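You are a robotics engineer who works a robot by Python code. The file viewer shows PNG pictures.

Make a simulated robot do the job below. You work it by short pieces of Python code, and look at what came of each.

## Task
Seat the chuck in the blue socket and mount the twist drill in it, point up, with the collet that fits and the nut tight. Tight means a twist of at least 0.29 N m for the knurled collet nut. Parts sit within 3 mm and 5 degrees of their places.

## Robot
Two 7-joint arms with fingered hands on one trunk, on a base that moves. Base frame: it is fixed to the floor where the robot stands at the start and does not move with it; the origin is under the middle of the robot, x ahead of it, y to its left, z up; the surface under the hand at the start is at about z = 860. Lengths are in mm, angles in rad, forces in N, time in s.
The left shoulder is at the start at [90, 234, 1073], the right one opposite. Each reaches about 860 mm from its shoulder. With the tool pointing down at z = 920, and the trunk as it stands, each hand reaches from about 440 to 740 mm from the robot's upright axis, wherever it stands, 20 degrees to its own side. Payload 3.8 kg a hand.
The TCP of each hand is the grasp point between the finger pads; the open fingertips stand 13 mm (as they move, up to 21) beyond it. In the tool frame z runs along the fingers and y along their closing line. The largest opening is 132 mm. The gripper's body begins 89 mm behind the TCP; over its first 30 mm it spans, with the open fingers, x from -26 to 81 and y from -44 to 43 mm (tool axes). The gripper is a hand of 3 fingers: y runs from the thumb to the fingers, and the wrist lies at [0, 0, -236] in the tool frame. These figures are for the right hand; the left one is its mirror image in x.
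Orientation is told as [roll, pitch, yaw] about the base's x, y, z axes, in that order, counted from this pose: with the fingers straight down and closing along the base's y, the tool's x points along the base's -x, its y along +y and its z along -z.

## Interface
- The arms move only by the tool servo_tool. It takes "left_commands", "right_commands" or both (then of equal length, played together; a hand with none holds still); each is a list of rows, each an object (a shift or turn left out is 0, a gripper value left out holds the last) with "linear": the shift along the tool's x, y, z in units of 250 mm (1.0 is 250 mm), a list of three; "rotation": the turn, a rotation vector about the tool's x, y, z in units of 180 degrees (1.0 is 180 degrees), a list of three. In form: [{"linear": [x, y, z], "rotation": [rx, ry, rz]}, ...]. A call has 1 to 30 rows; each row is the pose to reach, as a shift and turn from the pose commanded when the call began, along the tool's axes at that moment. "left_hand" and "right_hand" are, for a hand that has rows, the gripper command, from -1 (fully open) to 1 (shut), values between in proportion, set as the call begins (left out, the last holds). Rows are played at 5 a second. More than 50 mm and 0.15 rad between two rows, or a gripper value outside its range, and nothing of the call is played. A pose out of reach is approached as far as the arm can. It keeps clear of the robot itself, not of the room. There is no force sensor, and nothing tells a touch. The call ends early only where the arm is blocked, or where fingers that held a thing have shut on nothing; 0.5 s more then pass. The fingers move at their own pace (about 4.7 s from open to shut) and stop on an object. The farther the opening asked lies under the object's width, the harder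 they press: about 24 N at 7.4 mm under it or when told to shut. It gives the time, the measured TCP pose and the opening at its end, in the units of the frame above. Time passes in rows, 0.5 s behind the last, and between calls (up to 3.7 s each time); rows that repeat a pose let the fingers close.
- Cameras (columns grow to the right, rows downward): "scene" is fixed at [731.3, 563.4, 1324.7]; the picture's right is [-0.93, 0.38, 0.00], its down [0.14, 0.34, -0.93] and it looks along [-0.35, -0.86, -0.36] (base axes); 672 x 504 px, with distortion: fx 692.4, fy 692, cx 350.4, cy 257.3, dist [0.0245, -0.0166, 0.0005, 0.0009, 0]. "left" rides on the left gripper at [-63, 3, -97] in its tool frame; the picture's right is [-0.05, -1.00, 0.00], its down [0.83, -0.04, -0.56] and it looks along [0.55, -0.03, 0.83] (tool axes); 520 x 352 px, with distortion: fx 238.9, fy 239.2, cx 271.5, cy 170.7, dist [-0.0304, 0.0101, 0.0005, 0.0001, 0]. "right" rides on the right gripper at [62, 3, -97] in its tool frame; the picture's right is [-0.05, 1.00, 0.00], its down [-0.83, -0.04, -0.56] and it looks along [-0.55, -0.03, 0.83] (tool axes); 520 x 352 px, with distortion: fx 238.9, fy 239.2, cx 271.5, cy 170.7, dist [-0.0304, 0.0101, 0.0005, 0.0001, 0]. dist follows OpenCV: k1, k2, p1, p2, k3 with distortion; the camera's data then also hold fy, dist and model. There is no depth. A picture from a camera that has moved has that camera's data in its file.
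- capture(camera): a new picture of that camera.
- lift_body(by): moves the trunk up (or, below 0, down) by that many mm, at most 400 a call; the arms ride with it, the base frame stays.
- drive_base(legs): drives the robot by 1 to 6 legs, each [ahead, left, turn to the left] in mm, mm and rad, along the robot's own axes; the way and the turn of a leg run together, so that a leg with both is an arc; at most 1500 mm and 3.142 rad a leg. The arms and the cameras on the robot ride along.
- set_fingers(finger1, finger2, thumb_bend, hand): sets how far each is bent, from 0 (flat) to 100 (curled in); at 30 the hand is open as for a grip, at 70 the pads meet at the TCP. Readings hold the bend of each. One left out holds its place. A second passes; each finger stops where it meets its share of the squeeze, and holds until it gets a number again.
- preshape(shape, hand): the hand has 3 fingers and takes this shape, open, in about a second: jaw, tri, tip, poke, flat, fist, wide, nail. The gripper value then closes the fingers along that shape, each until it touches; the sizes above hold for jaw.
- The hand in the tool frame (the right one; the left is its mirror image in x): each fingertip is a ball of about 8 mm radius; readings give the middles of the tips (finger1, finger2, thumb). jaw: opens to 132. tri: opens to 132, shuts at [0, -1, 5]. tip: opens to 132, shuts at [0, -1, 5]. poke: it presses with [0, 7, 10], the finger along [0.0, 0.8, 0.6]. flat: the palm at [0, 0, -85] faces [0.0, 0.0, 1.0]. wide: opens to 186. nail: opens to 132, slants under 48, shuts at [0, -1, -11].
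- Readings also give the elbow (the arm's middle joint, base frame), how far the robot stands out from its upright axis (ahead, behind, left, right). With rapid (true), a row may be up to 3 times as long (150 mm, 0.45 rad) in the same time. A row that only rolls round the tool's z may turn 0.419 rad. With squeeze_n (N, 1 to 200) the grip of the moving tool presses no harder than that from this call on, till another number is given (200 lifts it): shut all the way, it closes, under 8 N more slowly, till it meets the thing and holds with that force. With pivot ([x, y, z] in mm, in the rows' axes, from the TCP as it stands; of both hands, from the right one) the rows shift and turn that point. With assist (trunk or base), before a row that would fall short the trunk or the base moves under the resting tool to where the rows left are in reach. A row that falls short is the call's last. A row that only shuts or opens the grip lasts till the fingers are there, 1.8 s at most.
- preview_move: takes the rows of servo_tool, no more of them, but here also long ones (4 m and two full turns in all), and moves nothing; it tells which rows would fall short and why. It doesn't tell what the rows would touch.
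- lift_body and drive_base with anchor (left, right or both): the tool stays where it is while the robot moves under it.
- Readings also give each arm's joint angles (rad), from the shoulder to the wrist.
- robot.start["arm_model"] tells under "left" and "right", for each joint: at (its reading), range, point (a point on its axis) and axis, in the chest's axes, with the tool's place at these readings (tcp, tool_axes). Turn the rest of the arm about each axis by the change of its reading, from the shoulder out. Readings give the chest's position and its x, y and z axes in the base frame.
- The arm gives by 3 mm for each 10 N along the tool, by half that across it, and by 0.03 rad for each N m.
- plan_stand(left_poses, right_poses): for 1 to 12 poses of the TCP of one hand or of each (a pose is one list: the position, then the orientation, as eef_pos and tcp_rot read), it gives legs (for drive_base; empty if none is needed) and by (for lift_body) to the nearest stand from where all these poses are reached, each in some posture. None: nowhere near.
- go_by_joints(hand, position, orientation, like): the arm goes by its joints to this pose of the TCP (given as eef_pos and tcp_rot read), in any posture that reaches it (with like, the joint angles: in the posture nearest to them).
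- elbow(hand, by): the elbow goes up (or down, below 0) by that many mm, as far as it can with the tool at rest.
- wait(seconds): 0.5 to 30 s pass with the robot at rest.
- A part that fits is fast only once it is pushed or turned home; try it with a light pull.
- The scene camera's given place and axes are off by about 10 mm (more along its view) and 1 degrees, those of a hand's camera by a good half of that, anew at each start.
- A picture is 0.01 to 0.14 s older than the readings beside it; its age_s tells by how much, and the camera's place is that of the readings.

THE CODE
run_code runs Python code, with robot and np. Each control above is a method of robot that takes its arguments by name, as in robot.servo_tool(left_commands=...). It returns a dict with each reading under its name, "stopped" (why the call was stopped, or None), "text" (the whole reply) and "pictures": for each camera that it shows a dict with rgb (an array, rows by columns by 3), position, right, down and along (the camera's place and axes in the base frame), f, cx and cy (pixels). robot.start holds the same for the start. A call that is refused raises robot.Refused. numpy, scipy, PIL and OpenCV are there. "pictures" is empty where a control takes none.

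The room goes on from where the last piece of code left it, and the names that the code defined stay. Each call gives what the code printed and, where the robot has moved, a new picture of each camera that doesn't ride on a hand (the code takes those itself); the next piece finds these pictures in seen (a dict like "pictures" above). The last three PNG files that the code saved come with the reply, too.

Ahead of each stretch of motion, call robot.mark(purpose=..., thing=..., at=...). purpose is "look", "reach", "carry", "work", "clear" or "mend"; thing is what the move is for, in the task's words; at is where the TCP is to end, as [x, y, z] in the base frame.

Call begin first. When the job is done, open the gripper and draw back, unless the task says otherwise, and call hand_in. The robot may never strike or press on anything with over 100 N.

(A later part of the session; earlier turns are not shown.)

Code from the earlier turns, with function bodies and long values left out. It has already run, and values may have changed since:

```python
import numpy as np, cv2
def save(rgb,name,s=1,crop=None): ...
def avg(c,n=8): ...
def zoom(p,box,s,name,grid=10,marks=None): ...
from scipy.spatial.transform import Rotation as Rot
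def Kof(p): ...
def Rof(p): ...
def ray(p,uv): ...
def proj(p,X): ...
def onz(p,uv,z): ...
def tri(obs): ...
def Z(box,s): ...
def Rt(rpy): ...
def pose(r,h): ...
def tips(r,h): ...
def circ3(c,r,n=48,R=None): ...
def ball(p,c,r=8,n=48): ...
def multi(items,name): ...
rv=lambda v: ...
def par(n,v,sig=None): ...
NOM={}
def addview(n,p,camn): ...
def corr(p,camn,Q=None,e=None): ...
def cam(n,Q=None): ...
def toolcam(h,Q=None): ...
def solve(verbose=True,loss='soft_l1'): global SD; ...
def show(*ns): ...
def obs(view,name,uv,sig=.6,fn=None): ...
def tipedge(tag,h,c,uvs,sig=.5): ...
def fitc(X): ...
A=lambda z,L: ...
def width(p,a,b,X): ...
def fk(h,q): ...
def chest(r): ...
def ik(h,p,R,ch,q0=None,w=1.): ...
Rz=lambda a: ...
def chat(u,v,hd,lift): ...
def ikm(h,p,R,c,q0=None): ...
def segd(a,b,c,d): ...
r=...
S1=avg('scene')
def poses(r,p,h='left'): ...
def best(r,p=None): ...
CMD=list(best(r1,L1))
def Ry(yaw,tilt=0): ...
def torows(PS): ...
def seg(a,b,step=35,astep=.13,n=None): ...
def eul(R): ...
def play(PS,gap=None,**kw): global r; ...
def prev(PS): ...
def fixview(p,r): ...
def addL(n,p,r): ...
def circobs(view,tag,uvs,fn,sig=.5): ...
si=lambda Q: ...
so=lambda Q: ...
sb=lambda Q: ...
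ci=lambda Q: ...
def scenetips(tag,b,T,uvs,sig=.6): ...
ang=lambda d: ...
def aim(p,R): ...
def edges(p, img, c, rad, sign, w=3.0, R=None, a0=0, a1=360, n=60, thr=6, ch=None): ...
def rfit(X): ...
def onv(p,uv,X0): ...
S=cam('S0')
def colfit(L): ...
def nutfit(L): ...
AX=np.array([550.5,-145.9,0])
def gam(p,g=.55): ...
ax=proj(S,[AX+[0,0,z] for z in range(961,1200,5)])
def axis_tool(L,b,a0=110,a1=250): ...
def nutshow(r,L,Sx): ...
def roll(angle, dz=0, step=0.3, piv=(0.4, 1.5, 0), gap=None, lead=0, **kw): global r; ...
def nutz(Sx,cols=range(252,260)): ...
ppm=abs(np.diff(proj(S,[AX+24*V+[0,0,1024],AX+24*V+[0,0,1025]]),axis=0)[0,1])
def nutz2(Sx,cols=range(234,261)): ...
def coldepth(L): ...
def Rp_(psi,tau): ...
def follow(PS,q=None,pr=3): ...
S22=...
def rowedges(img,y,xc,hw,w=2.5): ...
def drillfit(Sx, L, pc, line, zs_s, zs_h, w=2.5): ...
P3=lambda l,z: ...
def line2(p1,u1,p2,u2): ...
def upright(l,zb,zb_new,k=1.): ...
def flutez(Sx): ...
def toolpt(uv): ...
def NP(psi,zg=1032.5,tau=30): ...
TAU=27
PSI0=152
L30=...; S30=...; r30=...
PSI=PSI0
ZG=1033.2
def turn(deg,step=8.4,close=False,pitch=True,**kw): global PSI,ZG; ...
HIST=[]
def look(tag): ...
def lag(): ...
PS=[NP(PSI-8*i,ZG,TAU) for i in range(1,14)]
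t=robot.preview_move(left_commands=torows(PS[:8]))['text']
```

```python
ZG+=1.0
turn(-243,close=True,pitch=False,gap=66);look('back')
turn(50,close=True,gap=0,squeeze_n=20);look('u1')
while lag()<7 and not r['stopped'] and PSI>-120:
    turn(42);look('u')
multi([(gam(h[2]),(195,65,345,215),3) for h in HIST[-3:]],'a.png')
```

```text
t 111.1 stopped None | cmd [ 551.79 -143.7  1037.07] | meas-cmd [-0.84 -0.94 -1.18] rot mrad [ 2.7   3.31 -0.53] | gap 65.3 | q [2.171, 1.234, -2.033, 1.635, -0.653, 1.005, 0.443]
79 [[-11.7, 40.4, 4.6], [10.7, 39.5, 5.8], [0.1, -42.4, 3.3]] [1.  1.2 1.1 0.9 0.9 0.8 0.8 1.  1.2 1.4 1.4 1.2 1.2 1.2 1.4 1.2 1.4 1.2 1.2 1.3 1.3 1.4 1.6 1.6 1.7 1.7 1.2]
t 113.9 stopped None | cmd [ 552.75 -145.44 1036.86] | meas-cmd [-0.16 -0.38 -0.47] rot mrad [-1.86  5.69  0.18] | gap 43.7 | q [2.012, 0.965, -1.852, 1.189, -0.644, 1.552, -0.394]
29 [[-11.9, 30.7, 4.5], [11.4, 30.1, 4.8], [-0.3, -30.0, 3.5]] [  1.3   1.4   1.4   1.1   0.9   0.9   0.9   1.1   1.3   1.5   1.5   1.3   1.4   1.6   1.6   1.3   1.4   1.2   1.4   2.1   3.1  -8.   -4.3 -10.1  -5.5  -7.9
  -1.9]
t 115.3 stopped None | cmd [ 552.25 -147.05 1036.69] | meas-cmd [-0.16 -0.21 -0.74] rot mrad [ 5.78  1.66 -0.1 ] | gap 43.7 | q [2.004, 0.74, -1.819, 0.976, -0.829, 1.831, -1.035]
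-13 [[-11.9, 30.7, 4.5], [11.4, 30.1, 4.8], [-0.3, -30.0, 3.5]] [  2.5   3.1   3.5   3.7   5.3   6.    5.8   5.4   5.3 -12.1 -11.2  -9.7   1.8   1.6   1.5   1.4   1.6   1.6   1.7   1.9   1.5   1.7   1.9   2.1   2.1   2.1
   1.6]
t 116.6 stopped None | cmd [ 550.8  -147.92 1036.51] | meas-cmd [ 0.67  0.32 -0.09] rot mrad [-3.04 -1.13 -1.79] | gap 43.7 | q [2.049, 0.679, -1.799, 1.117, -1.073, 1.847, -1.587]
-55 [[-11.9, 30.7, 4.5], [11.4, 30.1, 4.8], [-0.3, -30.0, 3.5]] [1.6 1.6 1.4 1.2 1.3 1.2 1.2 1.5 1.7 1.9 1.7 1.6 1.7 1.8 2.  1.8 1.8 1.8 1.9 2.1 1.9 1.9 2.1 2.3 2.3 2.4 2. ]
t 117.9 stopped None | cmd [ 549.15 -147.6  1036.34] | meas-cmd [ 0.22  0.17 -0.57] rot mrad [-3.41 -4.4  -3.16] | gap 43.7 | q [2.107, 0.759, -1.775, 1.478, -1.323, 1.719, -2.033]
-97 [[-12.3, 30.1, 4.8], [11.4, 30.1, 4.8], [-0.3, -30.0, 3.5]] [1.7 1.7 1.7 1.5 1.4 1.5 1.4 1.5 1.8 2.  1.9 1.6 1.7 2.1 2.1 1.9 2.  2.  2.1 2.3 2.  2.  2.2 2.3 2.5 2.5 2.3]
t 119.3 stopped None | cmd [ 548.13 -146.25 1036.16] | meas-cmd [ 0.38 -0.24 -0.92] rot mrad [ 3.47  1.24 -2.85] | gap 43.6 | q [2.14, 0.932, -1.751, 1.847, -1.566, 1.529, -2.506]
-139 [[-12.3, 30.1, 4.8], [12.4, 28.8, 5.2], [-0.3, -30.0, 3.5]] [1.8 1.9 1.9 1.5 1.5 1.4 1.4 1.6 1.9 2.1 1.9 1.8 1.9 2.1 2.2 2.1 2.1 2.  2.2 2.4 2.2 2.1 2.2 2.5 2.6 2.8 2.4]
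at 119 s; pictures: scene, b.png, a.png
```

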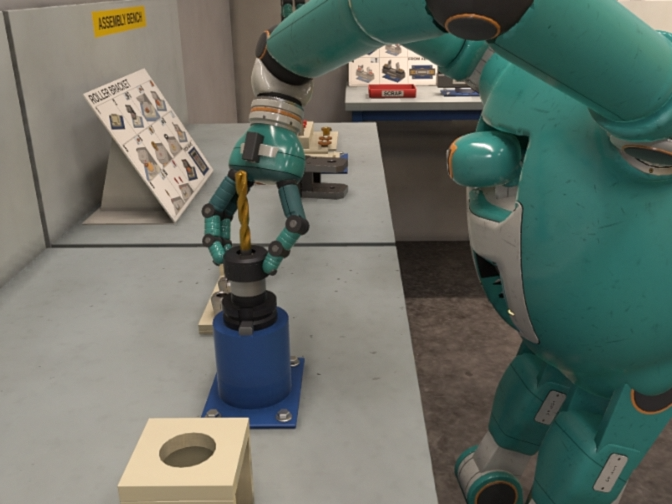

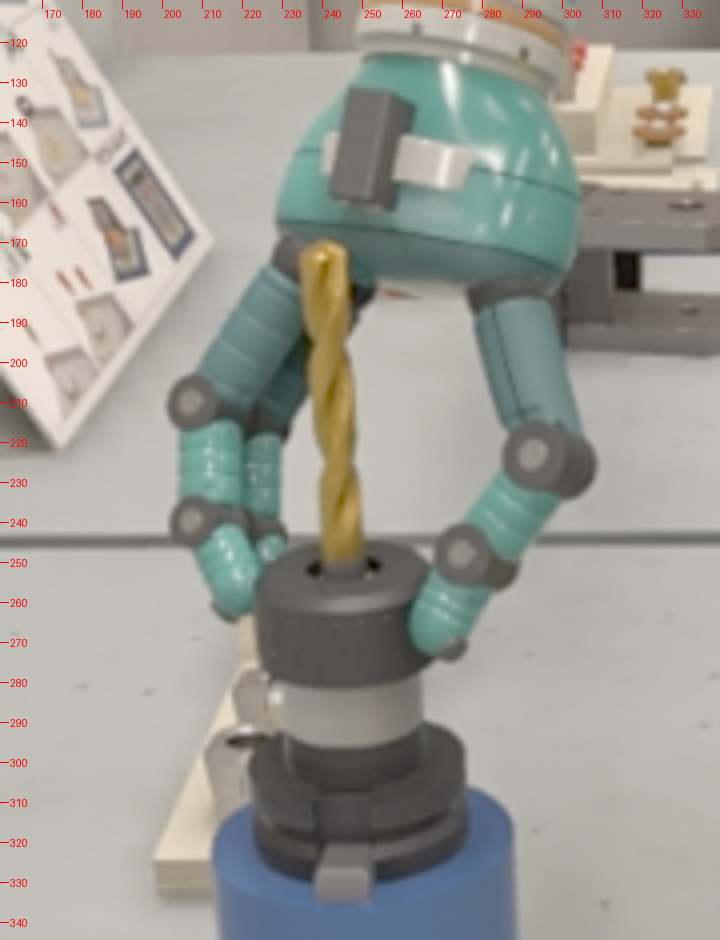

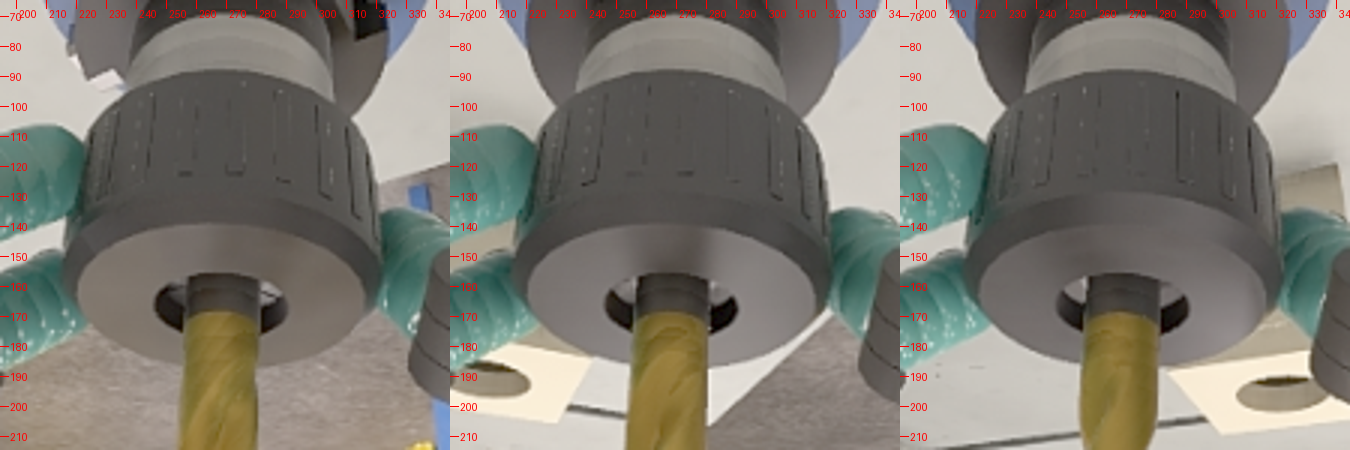

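```python
turn(25);look('u6')
multi([(gam(h[2],.5),(238,145,298,185),10) for h in (HIST[-4],HIST[-1])],'c.png')
```

```text
t 120.4 stopped None | cmd [ 548.07 -145.23 1036.06] | meas-cmd [ 0.51 -0.27 -0.53] rot mrad [-2.79 -2.36  0.97] | gap 43.6 | q [2.133, 1.079, -1.742, 2.019, -1.688, 1.367, -2.85]
-164 [[-12.3, 30.1, 4.8], [12.4, 28.8, 5.2], [-0.3, -30.0, 3.5]] [2.  2.1 1.9 1.7 1.6 1.6 1.6 1.6 2.1 2.2 2.1 1.9 2.  2.1 2.2 2.1 2.2 2.  1.9 2.2 2.2 2.2 2.5 3.7 4.6 4.1 3.1]
at 120 s; pictures: scene, a.png, b.png, c.png
```

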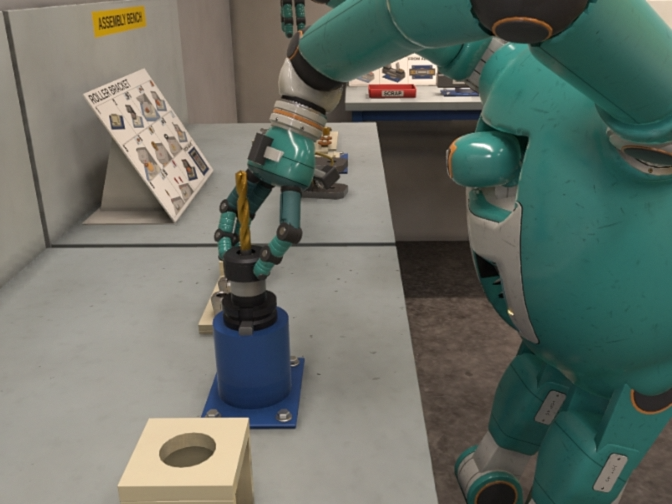

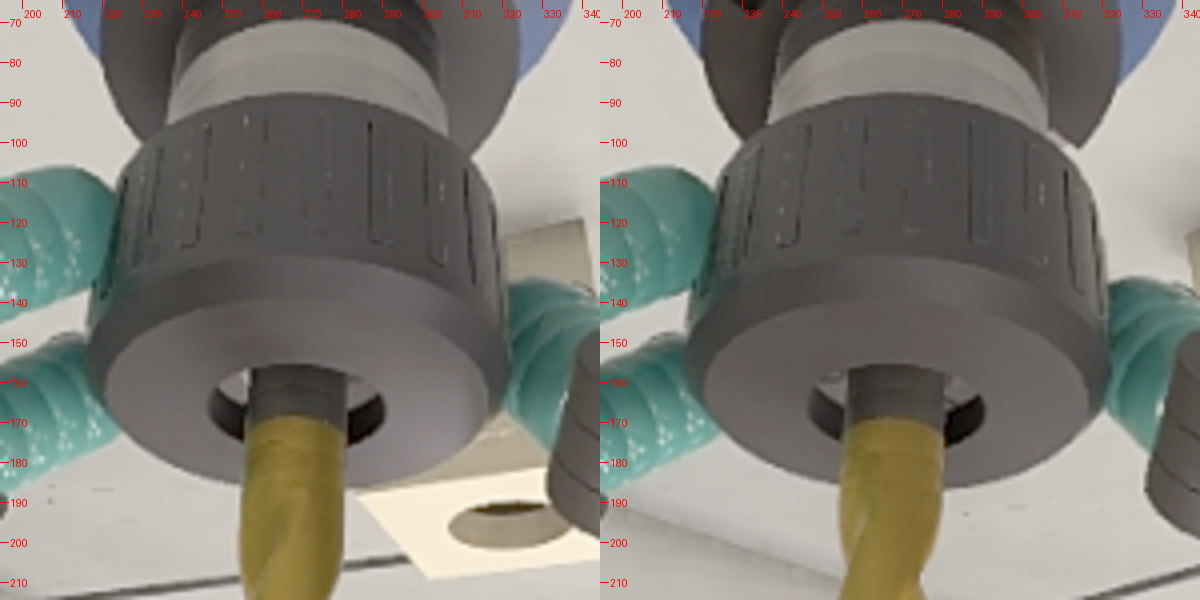

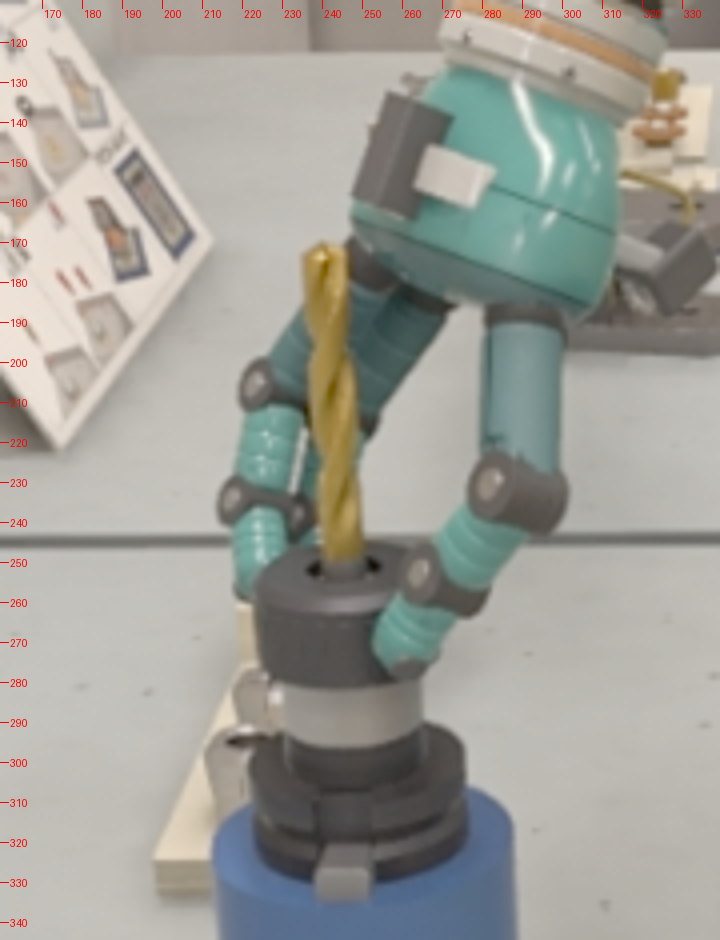

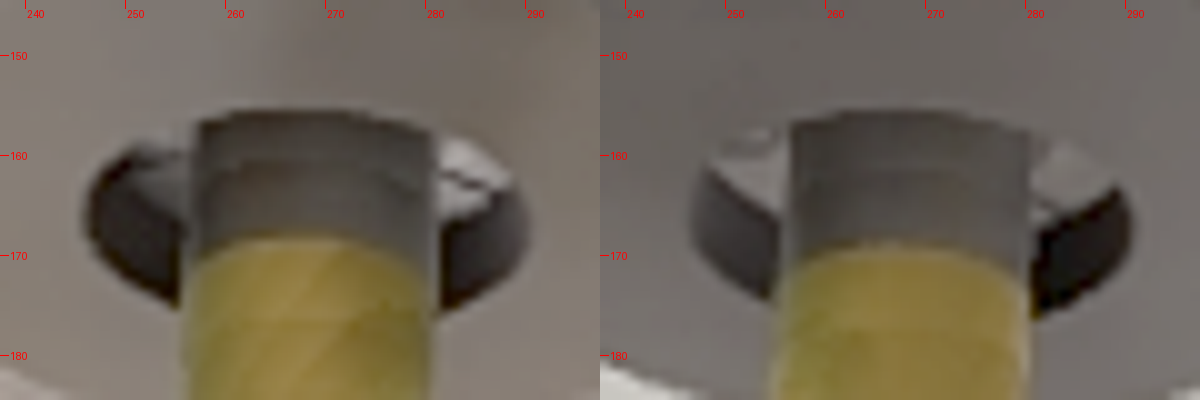

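```python
ZG-=1.0
turn(-218,close=True,pitch=False,gap=66);look('back')
turn(58,close=True,gap=0,squeeze_n=20);look('v1')
```

```text
t 127.1 stopped None | cmd [ 552.46 -144.46 1035.06] | meas-cmd [-0.02 -0.79 -1.05] rot mrad [-1.84  0.54 -0.8 ] | gap 65.4 | q [2.059, 1.117, -1.915, 1.41, -0.614, 1.285, 0.0]
54 [[-11.7, 41.1, 5.4], [11.8, 40.9, 4.7], [-0.2, -42.3, 4.0]] [2.  2.  2.  1.8 1.6 1.6 1.5 1.6 2.  2.2 2.  1.8 1.9 2.1 2.3 2.2 2.3 2.1 2.1 2.4 2.2 2.2 2.5 2.5 2.5 2.7 2.4]
t 130.2 stopped None | cmd [ 552.46 -146.75 1034.82] | meas-cmd [-0.63 -0.36 -1.2 ] rot mrad [2.   2.06 9.78] | gap 44.2 | q [1.995, 0.784, -1.812, 1.005, -0.784, 1.787, -0.888]
Traceback (most recent call last):
  File "code55", line 4, in <module>
    turn(58,close=True,gap=0,squeeze_n=20);look('v1')
                                           ~~~~^^^^^^
  File "code50", line 11, in look
    L=avg('left');Sx=avg('scene');HIST.append((tag,r,L,Sx,PSI));print(PSI,r['left_fingertips'],((nutz2(Sx)-nutz2(S22))/ppm).round(1))
                                                                                                 ~~~~~^^^^
  File "code36", line 5, in nutz2
    g=G[266:290,c];d=np.diff(g);k=gaussian_filter(d,1).argmax();w=np.arange(k-2,k+3);o.append(266.5+(d[w]*w).sum()/d[w].sum())
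                                                                                                     ~^^^
IndexError: index 23 is out of bounds for axis 0 with size 23
at 130 s; pictures: scene, a.png, b.png
```

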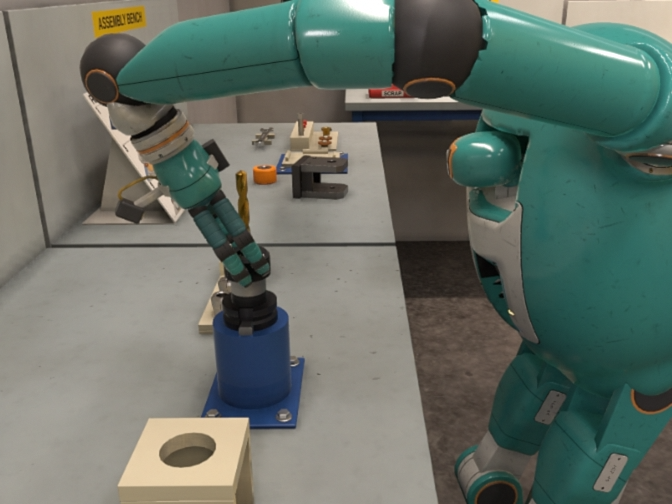

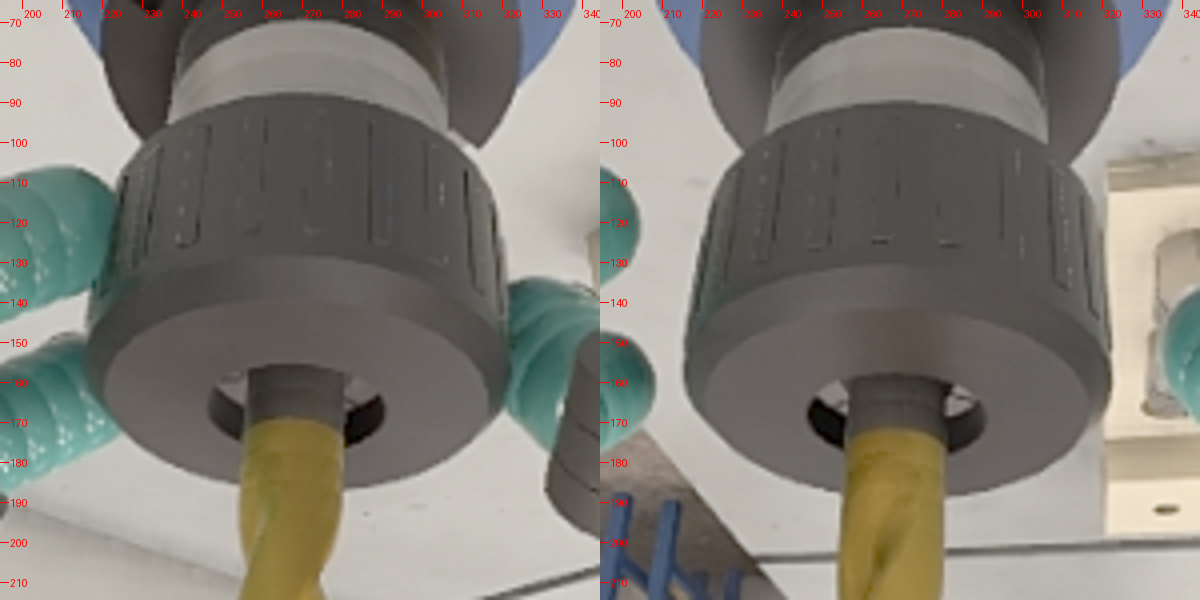

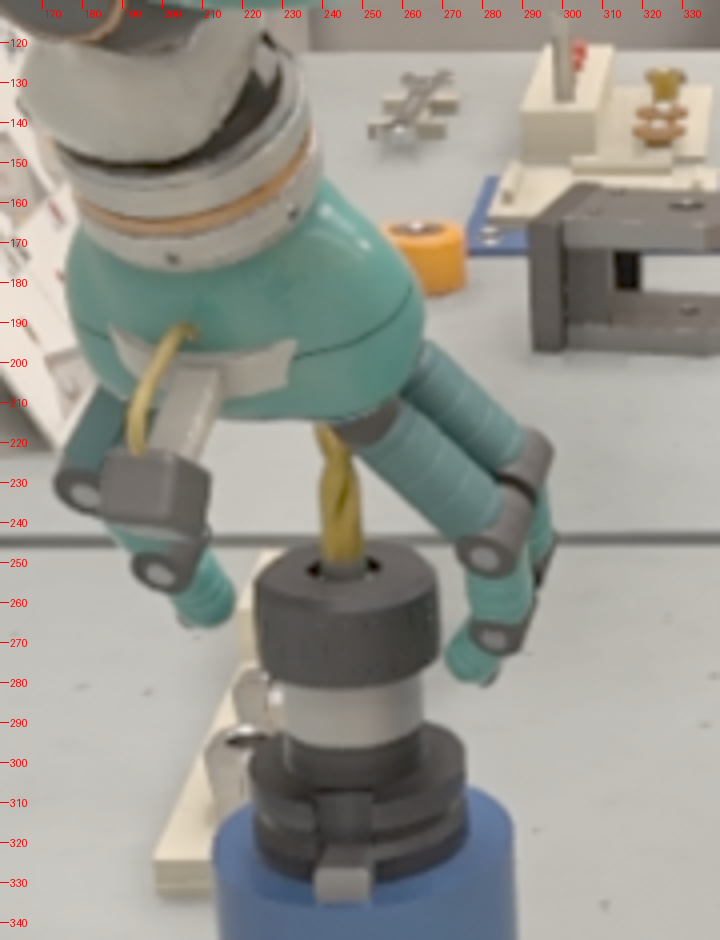

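```python
def look(tag):
    L=avg('left');Sx=avg('scene');HIST.append((tag,r,L,Sx,PSI));print(PSI,r['left_fingertips'])
    multi([(gam(h[2]),(195,45,345,215),4) for h in HIST[-2:]],'a.png');zoom(gam(Sx),(160,110,340,345),4,'b.png')
multi([(gam(h[2]),(195,45,345,215),4) for h in HIST[-2:]],'a.png');print(r['left_fingertips'])
def lags(h):
    rr,L=h[1],h[2];Rc=Rp_(h[4],-TAU);c=chest(rr)
    return np.array([1e3*Rot.from_matrix(R@Rc.T).as_rotvec()[2] for R in(pose(rr,'left')[1],c[1]@fk('left',rr['left_joint angles'])[1],Rof(L)@NOM['left'][1].T)])
for h in HIST: print(h[0],h[4],lags(h))
```

```text
[[-12.3, 31.7, 4.9], [12.0, 29.6, 5.2], [0.2, -29.0, 3.8]]
pre 152 [-0.08  0.5   0.76]
t1 68 [0.45 2.   1.59]
t2 -16 [-0.48 -0.7  -0.81]
t3 -100 [5.33 2.54 3.28]
t4 -164 [0.43 1.16 1.35]
back 79 [-1.08 -0.91  0.38]
u1 29 [ 0.94  0.02 -0.41]
u -13 [-0.84  0.34  0.19]
u -55 [-0.62 -2.6  -2.15]
u -97 [-3.75 -3.57 -2.17]
u -139 [-2.72 -2.93 -2.89]
u6 -164 [-0.48  1.93  1.46]
back 54 [-0.11 -1.77 -0.53]
v1 -4 [ 8.45  8.83 12.05]
at 130 s; pictures: a.png
```

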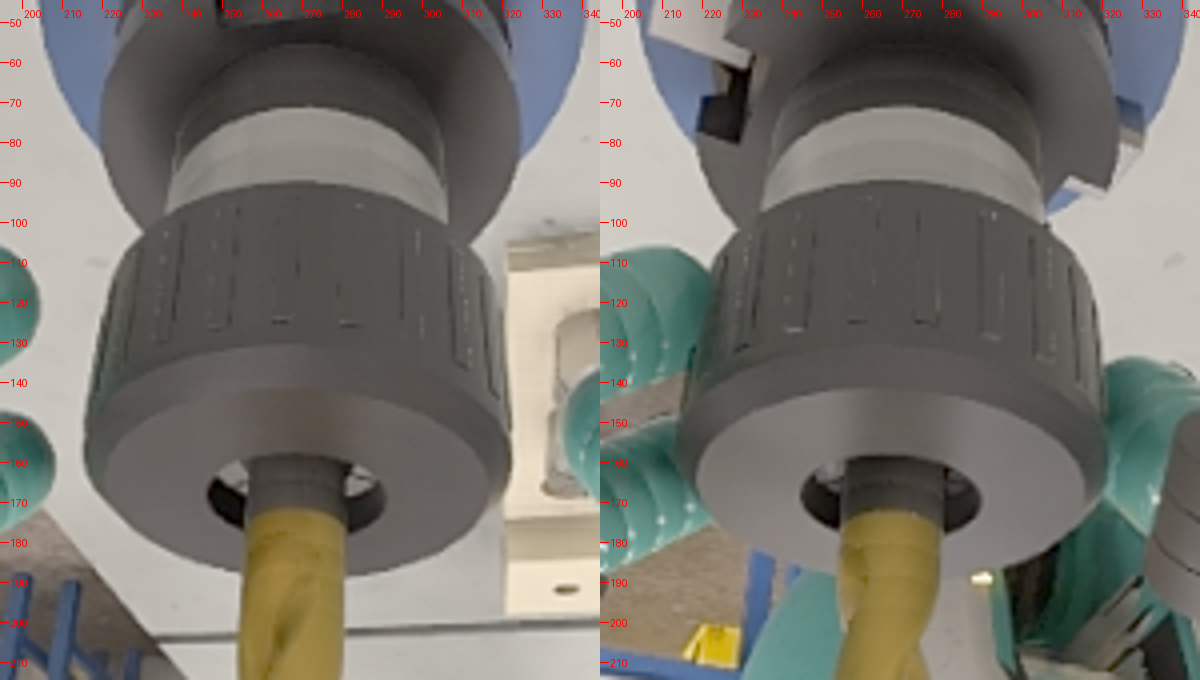

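```python
turn(12,step=4,close=True,gap=0,squeeze_n=200);look('v2');print(lags(HIST[-1]))
```

```text
t 131.4 stopped None | cmd [ 552.18 -147.15 1034.77] | meas-cmd [-1.52  0.3  -1.34] rot mrad [ 7.02  0.59 21.01] | gap 43.8 | q [1.998, 0.74, -1.801, 0.988, -0.852, 1.836, -1.049]
-16 [[-12.3, 31.7, 4.9], [12.8, 29.5, 4.6], [-0.1, -28.6, 3.4]]
[20.07 21.32 21.63]
at 131 s; pictures: scene, a.png, b.png
```

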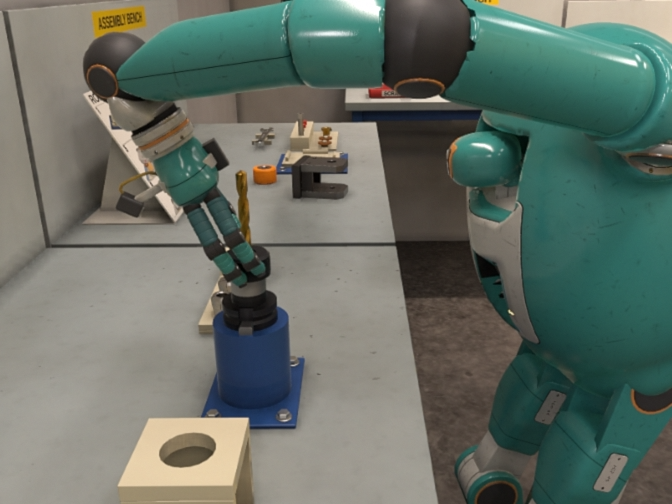

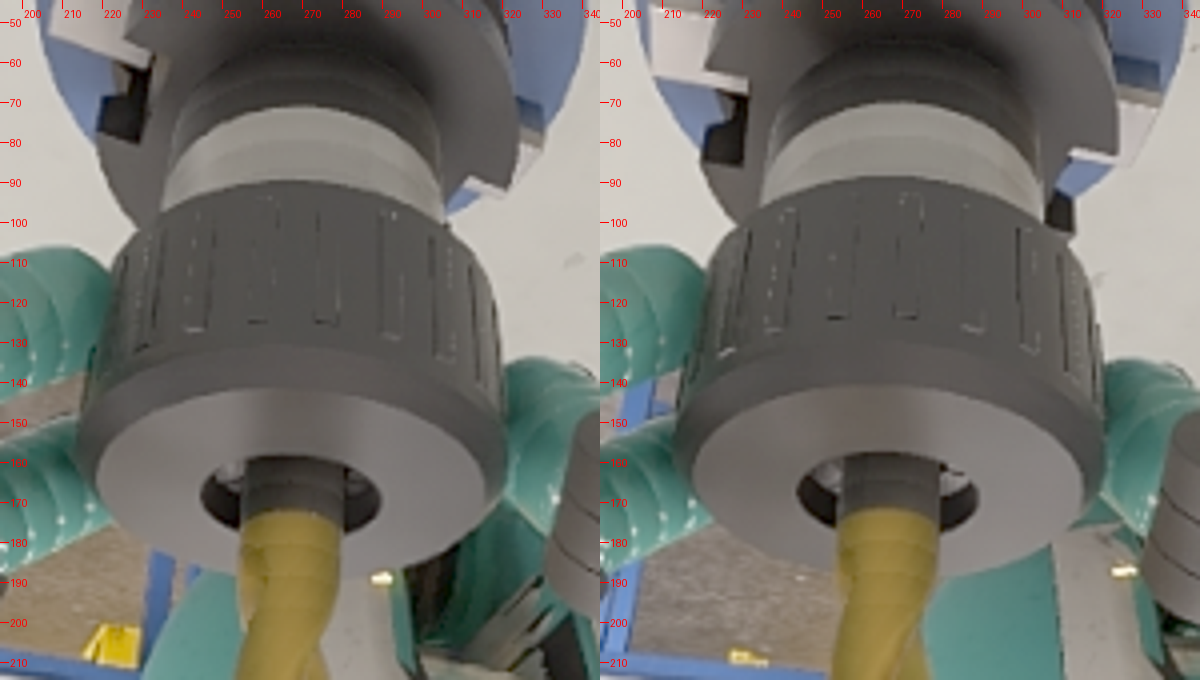

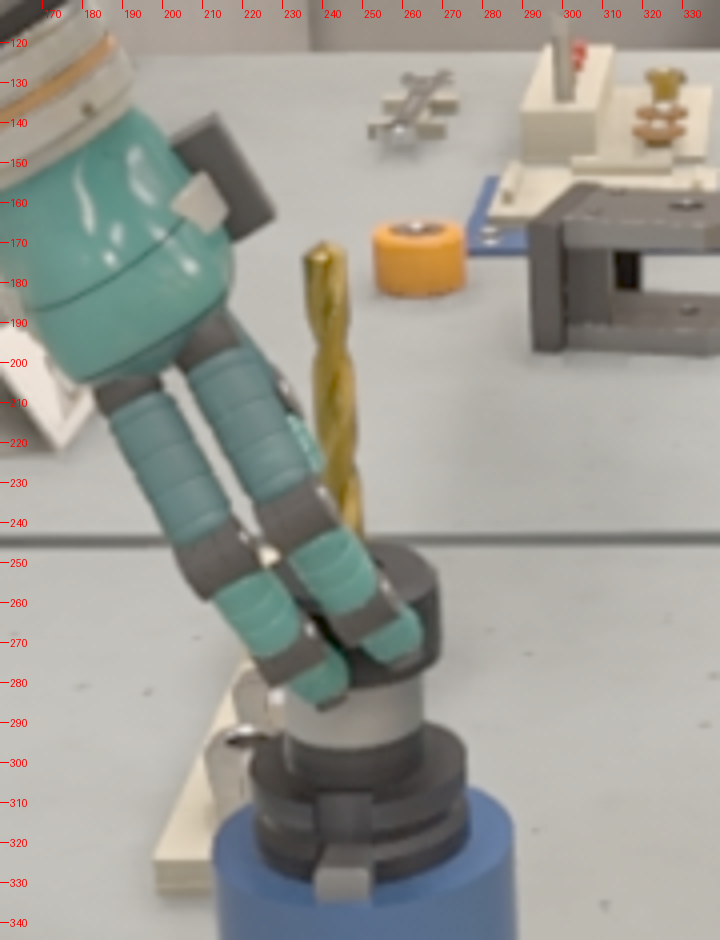

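```python
PS=[(CMD[0].copy(),CMD[1])]
for zg,tau in[(1042,27),(1060,24),(1080,18),(1100,11),(1118,4)]: PS.append(NP(PSI,zg,tau))
Re=Rp_(PSI,0);back=Re[:,0];pe=NP(PSI,1132,0)[0]
PS+=[(pe+back*d+[0,0,h],Re) for d,h in[(10,0),(36,6),(72,6),(110,2),(145,-3),(168,-6),(176,-7)]]
t=robot.preview_move(left_commands=torows(PS))['text'];print(t)
if 'every row is in reach' in t:
    robot.mark(purpose='clear',thing='collet nut',at=list(PS[-1][0]))
    play(PS,gap=80);SF=avg('scene');RF=avg('right')
    zoom(gam(SF,.7),(190,155,310,345),6,'a.png',marks=[ax,proj(S,circ3(AX+[0,0,961.5],31.5))])
    save(np.clip(np.abs(SF['rgb'].astype(int)-S1['rgb'])*3,0,255).astype(np.uint8),'b.png',1.5);save(RF['rgb'],'c.png',2)
```

```text
every row is in reach
left fingertips at the last pose, as now bent (base frame): [[401.0, -72.0, 1124.0], [378.0, -68.0, 1124.0], [373.0, -127.0, 1126.0]]
t 135.4 stopped None | cmd [ 380.94  -98.05 1129.7 ] | meas-cmd [ 0.13 -1.04 -1.28] rot mrad [-1.92 -4.03 -0.56] | gap 78.5 | q [2.447, 1.403, -1.726, 2.199, -0.946, 1.482, -0.466]
at 135 s; pictures: scene, a.png, b.png, c.png
```

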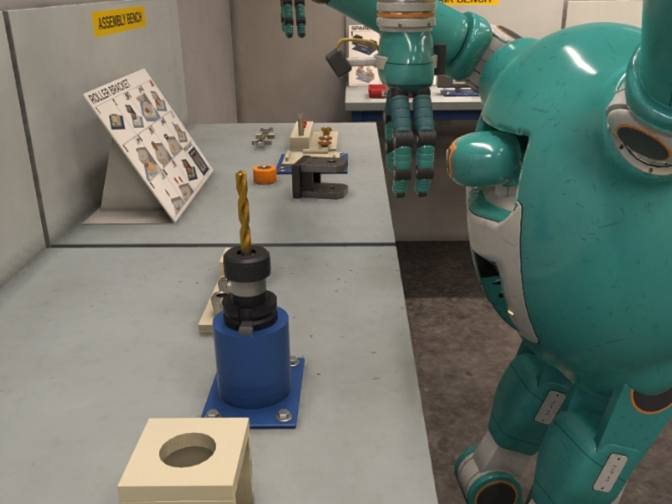

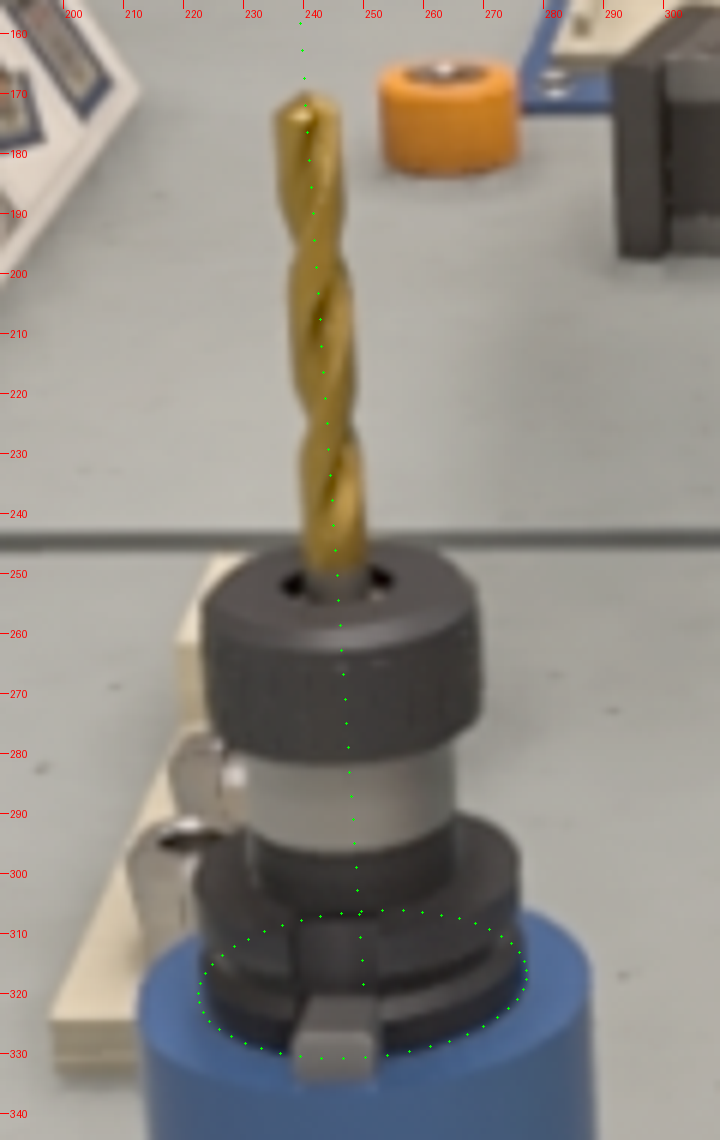

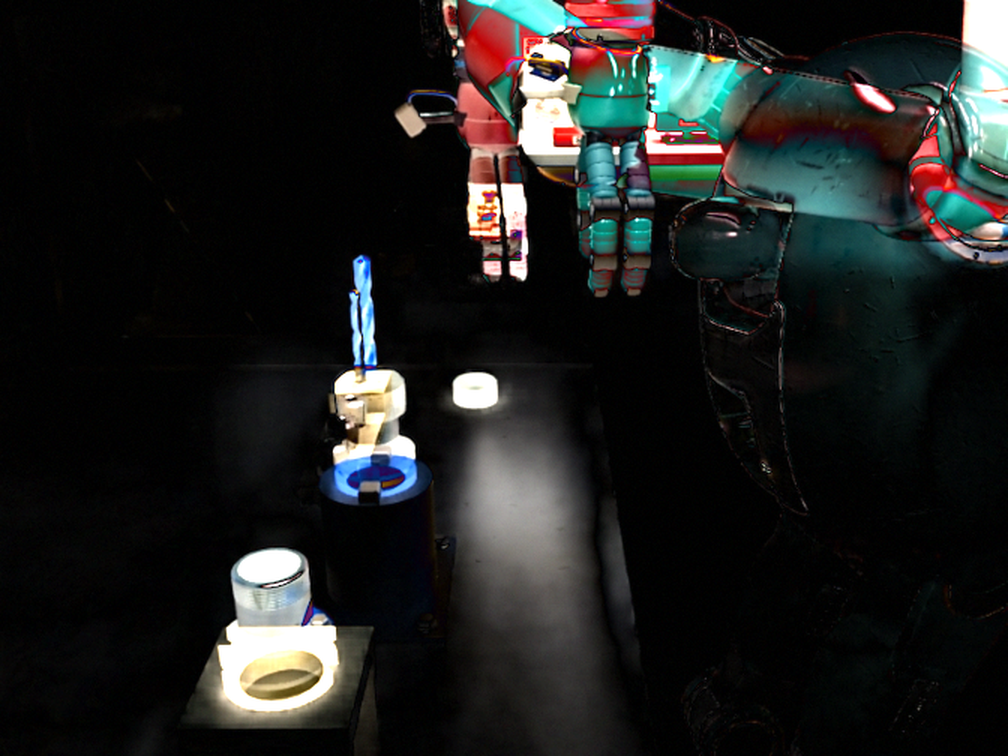

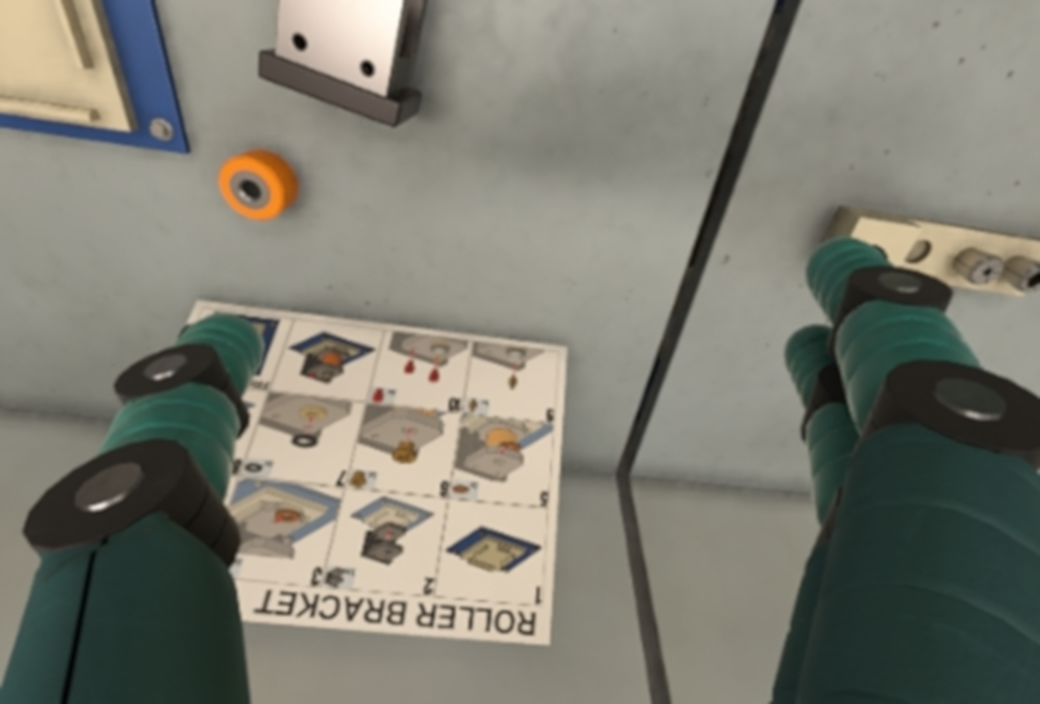

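Request:
hand_in()

```text
Handed in.
```

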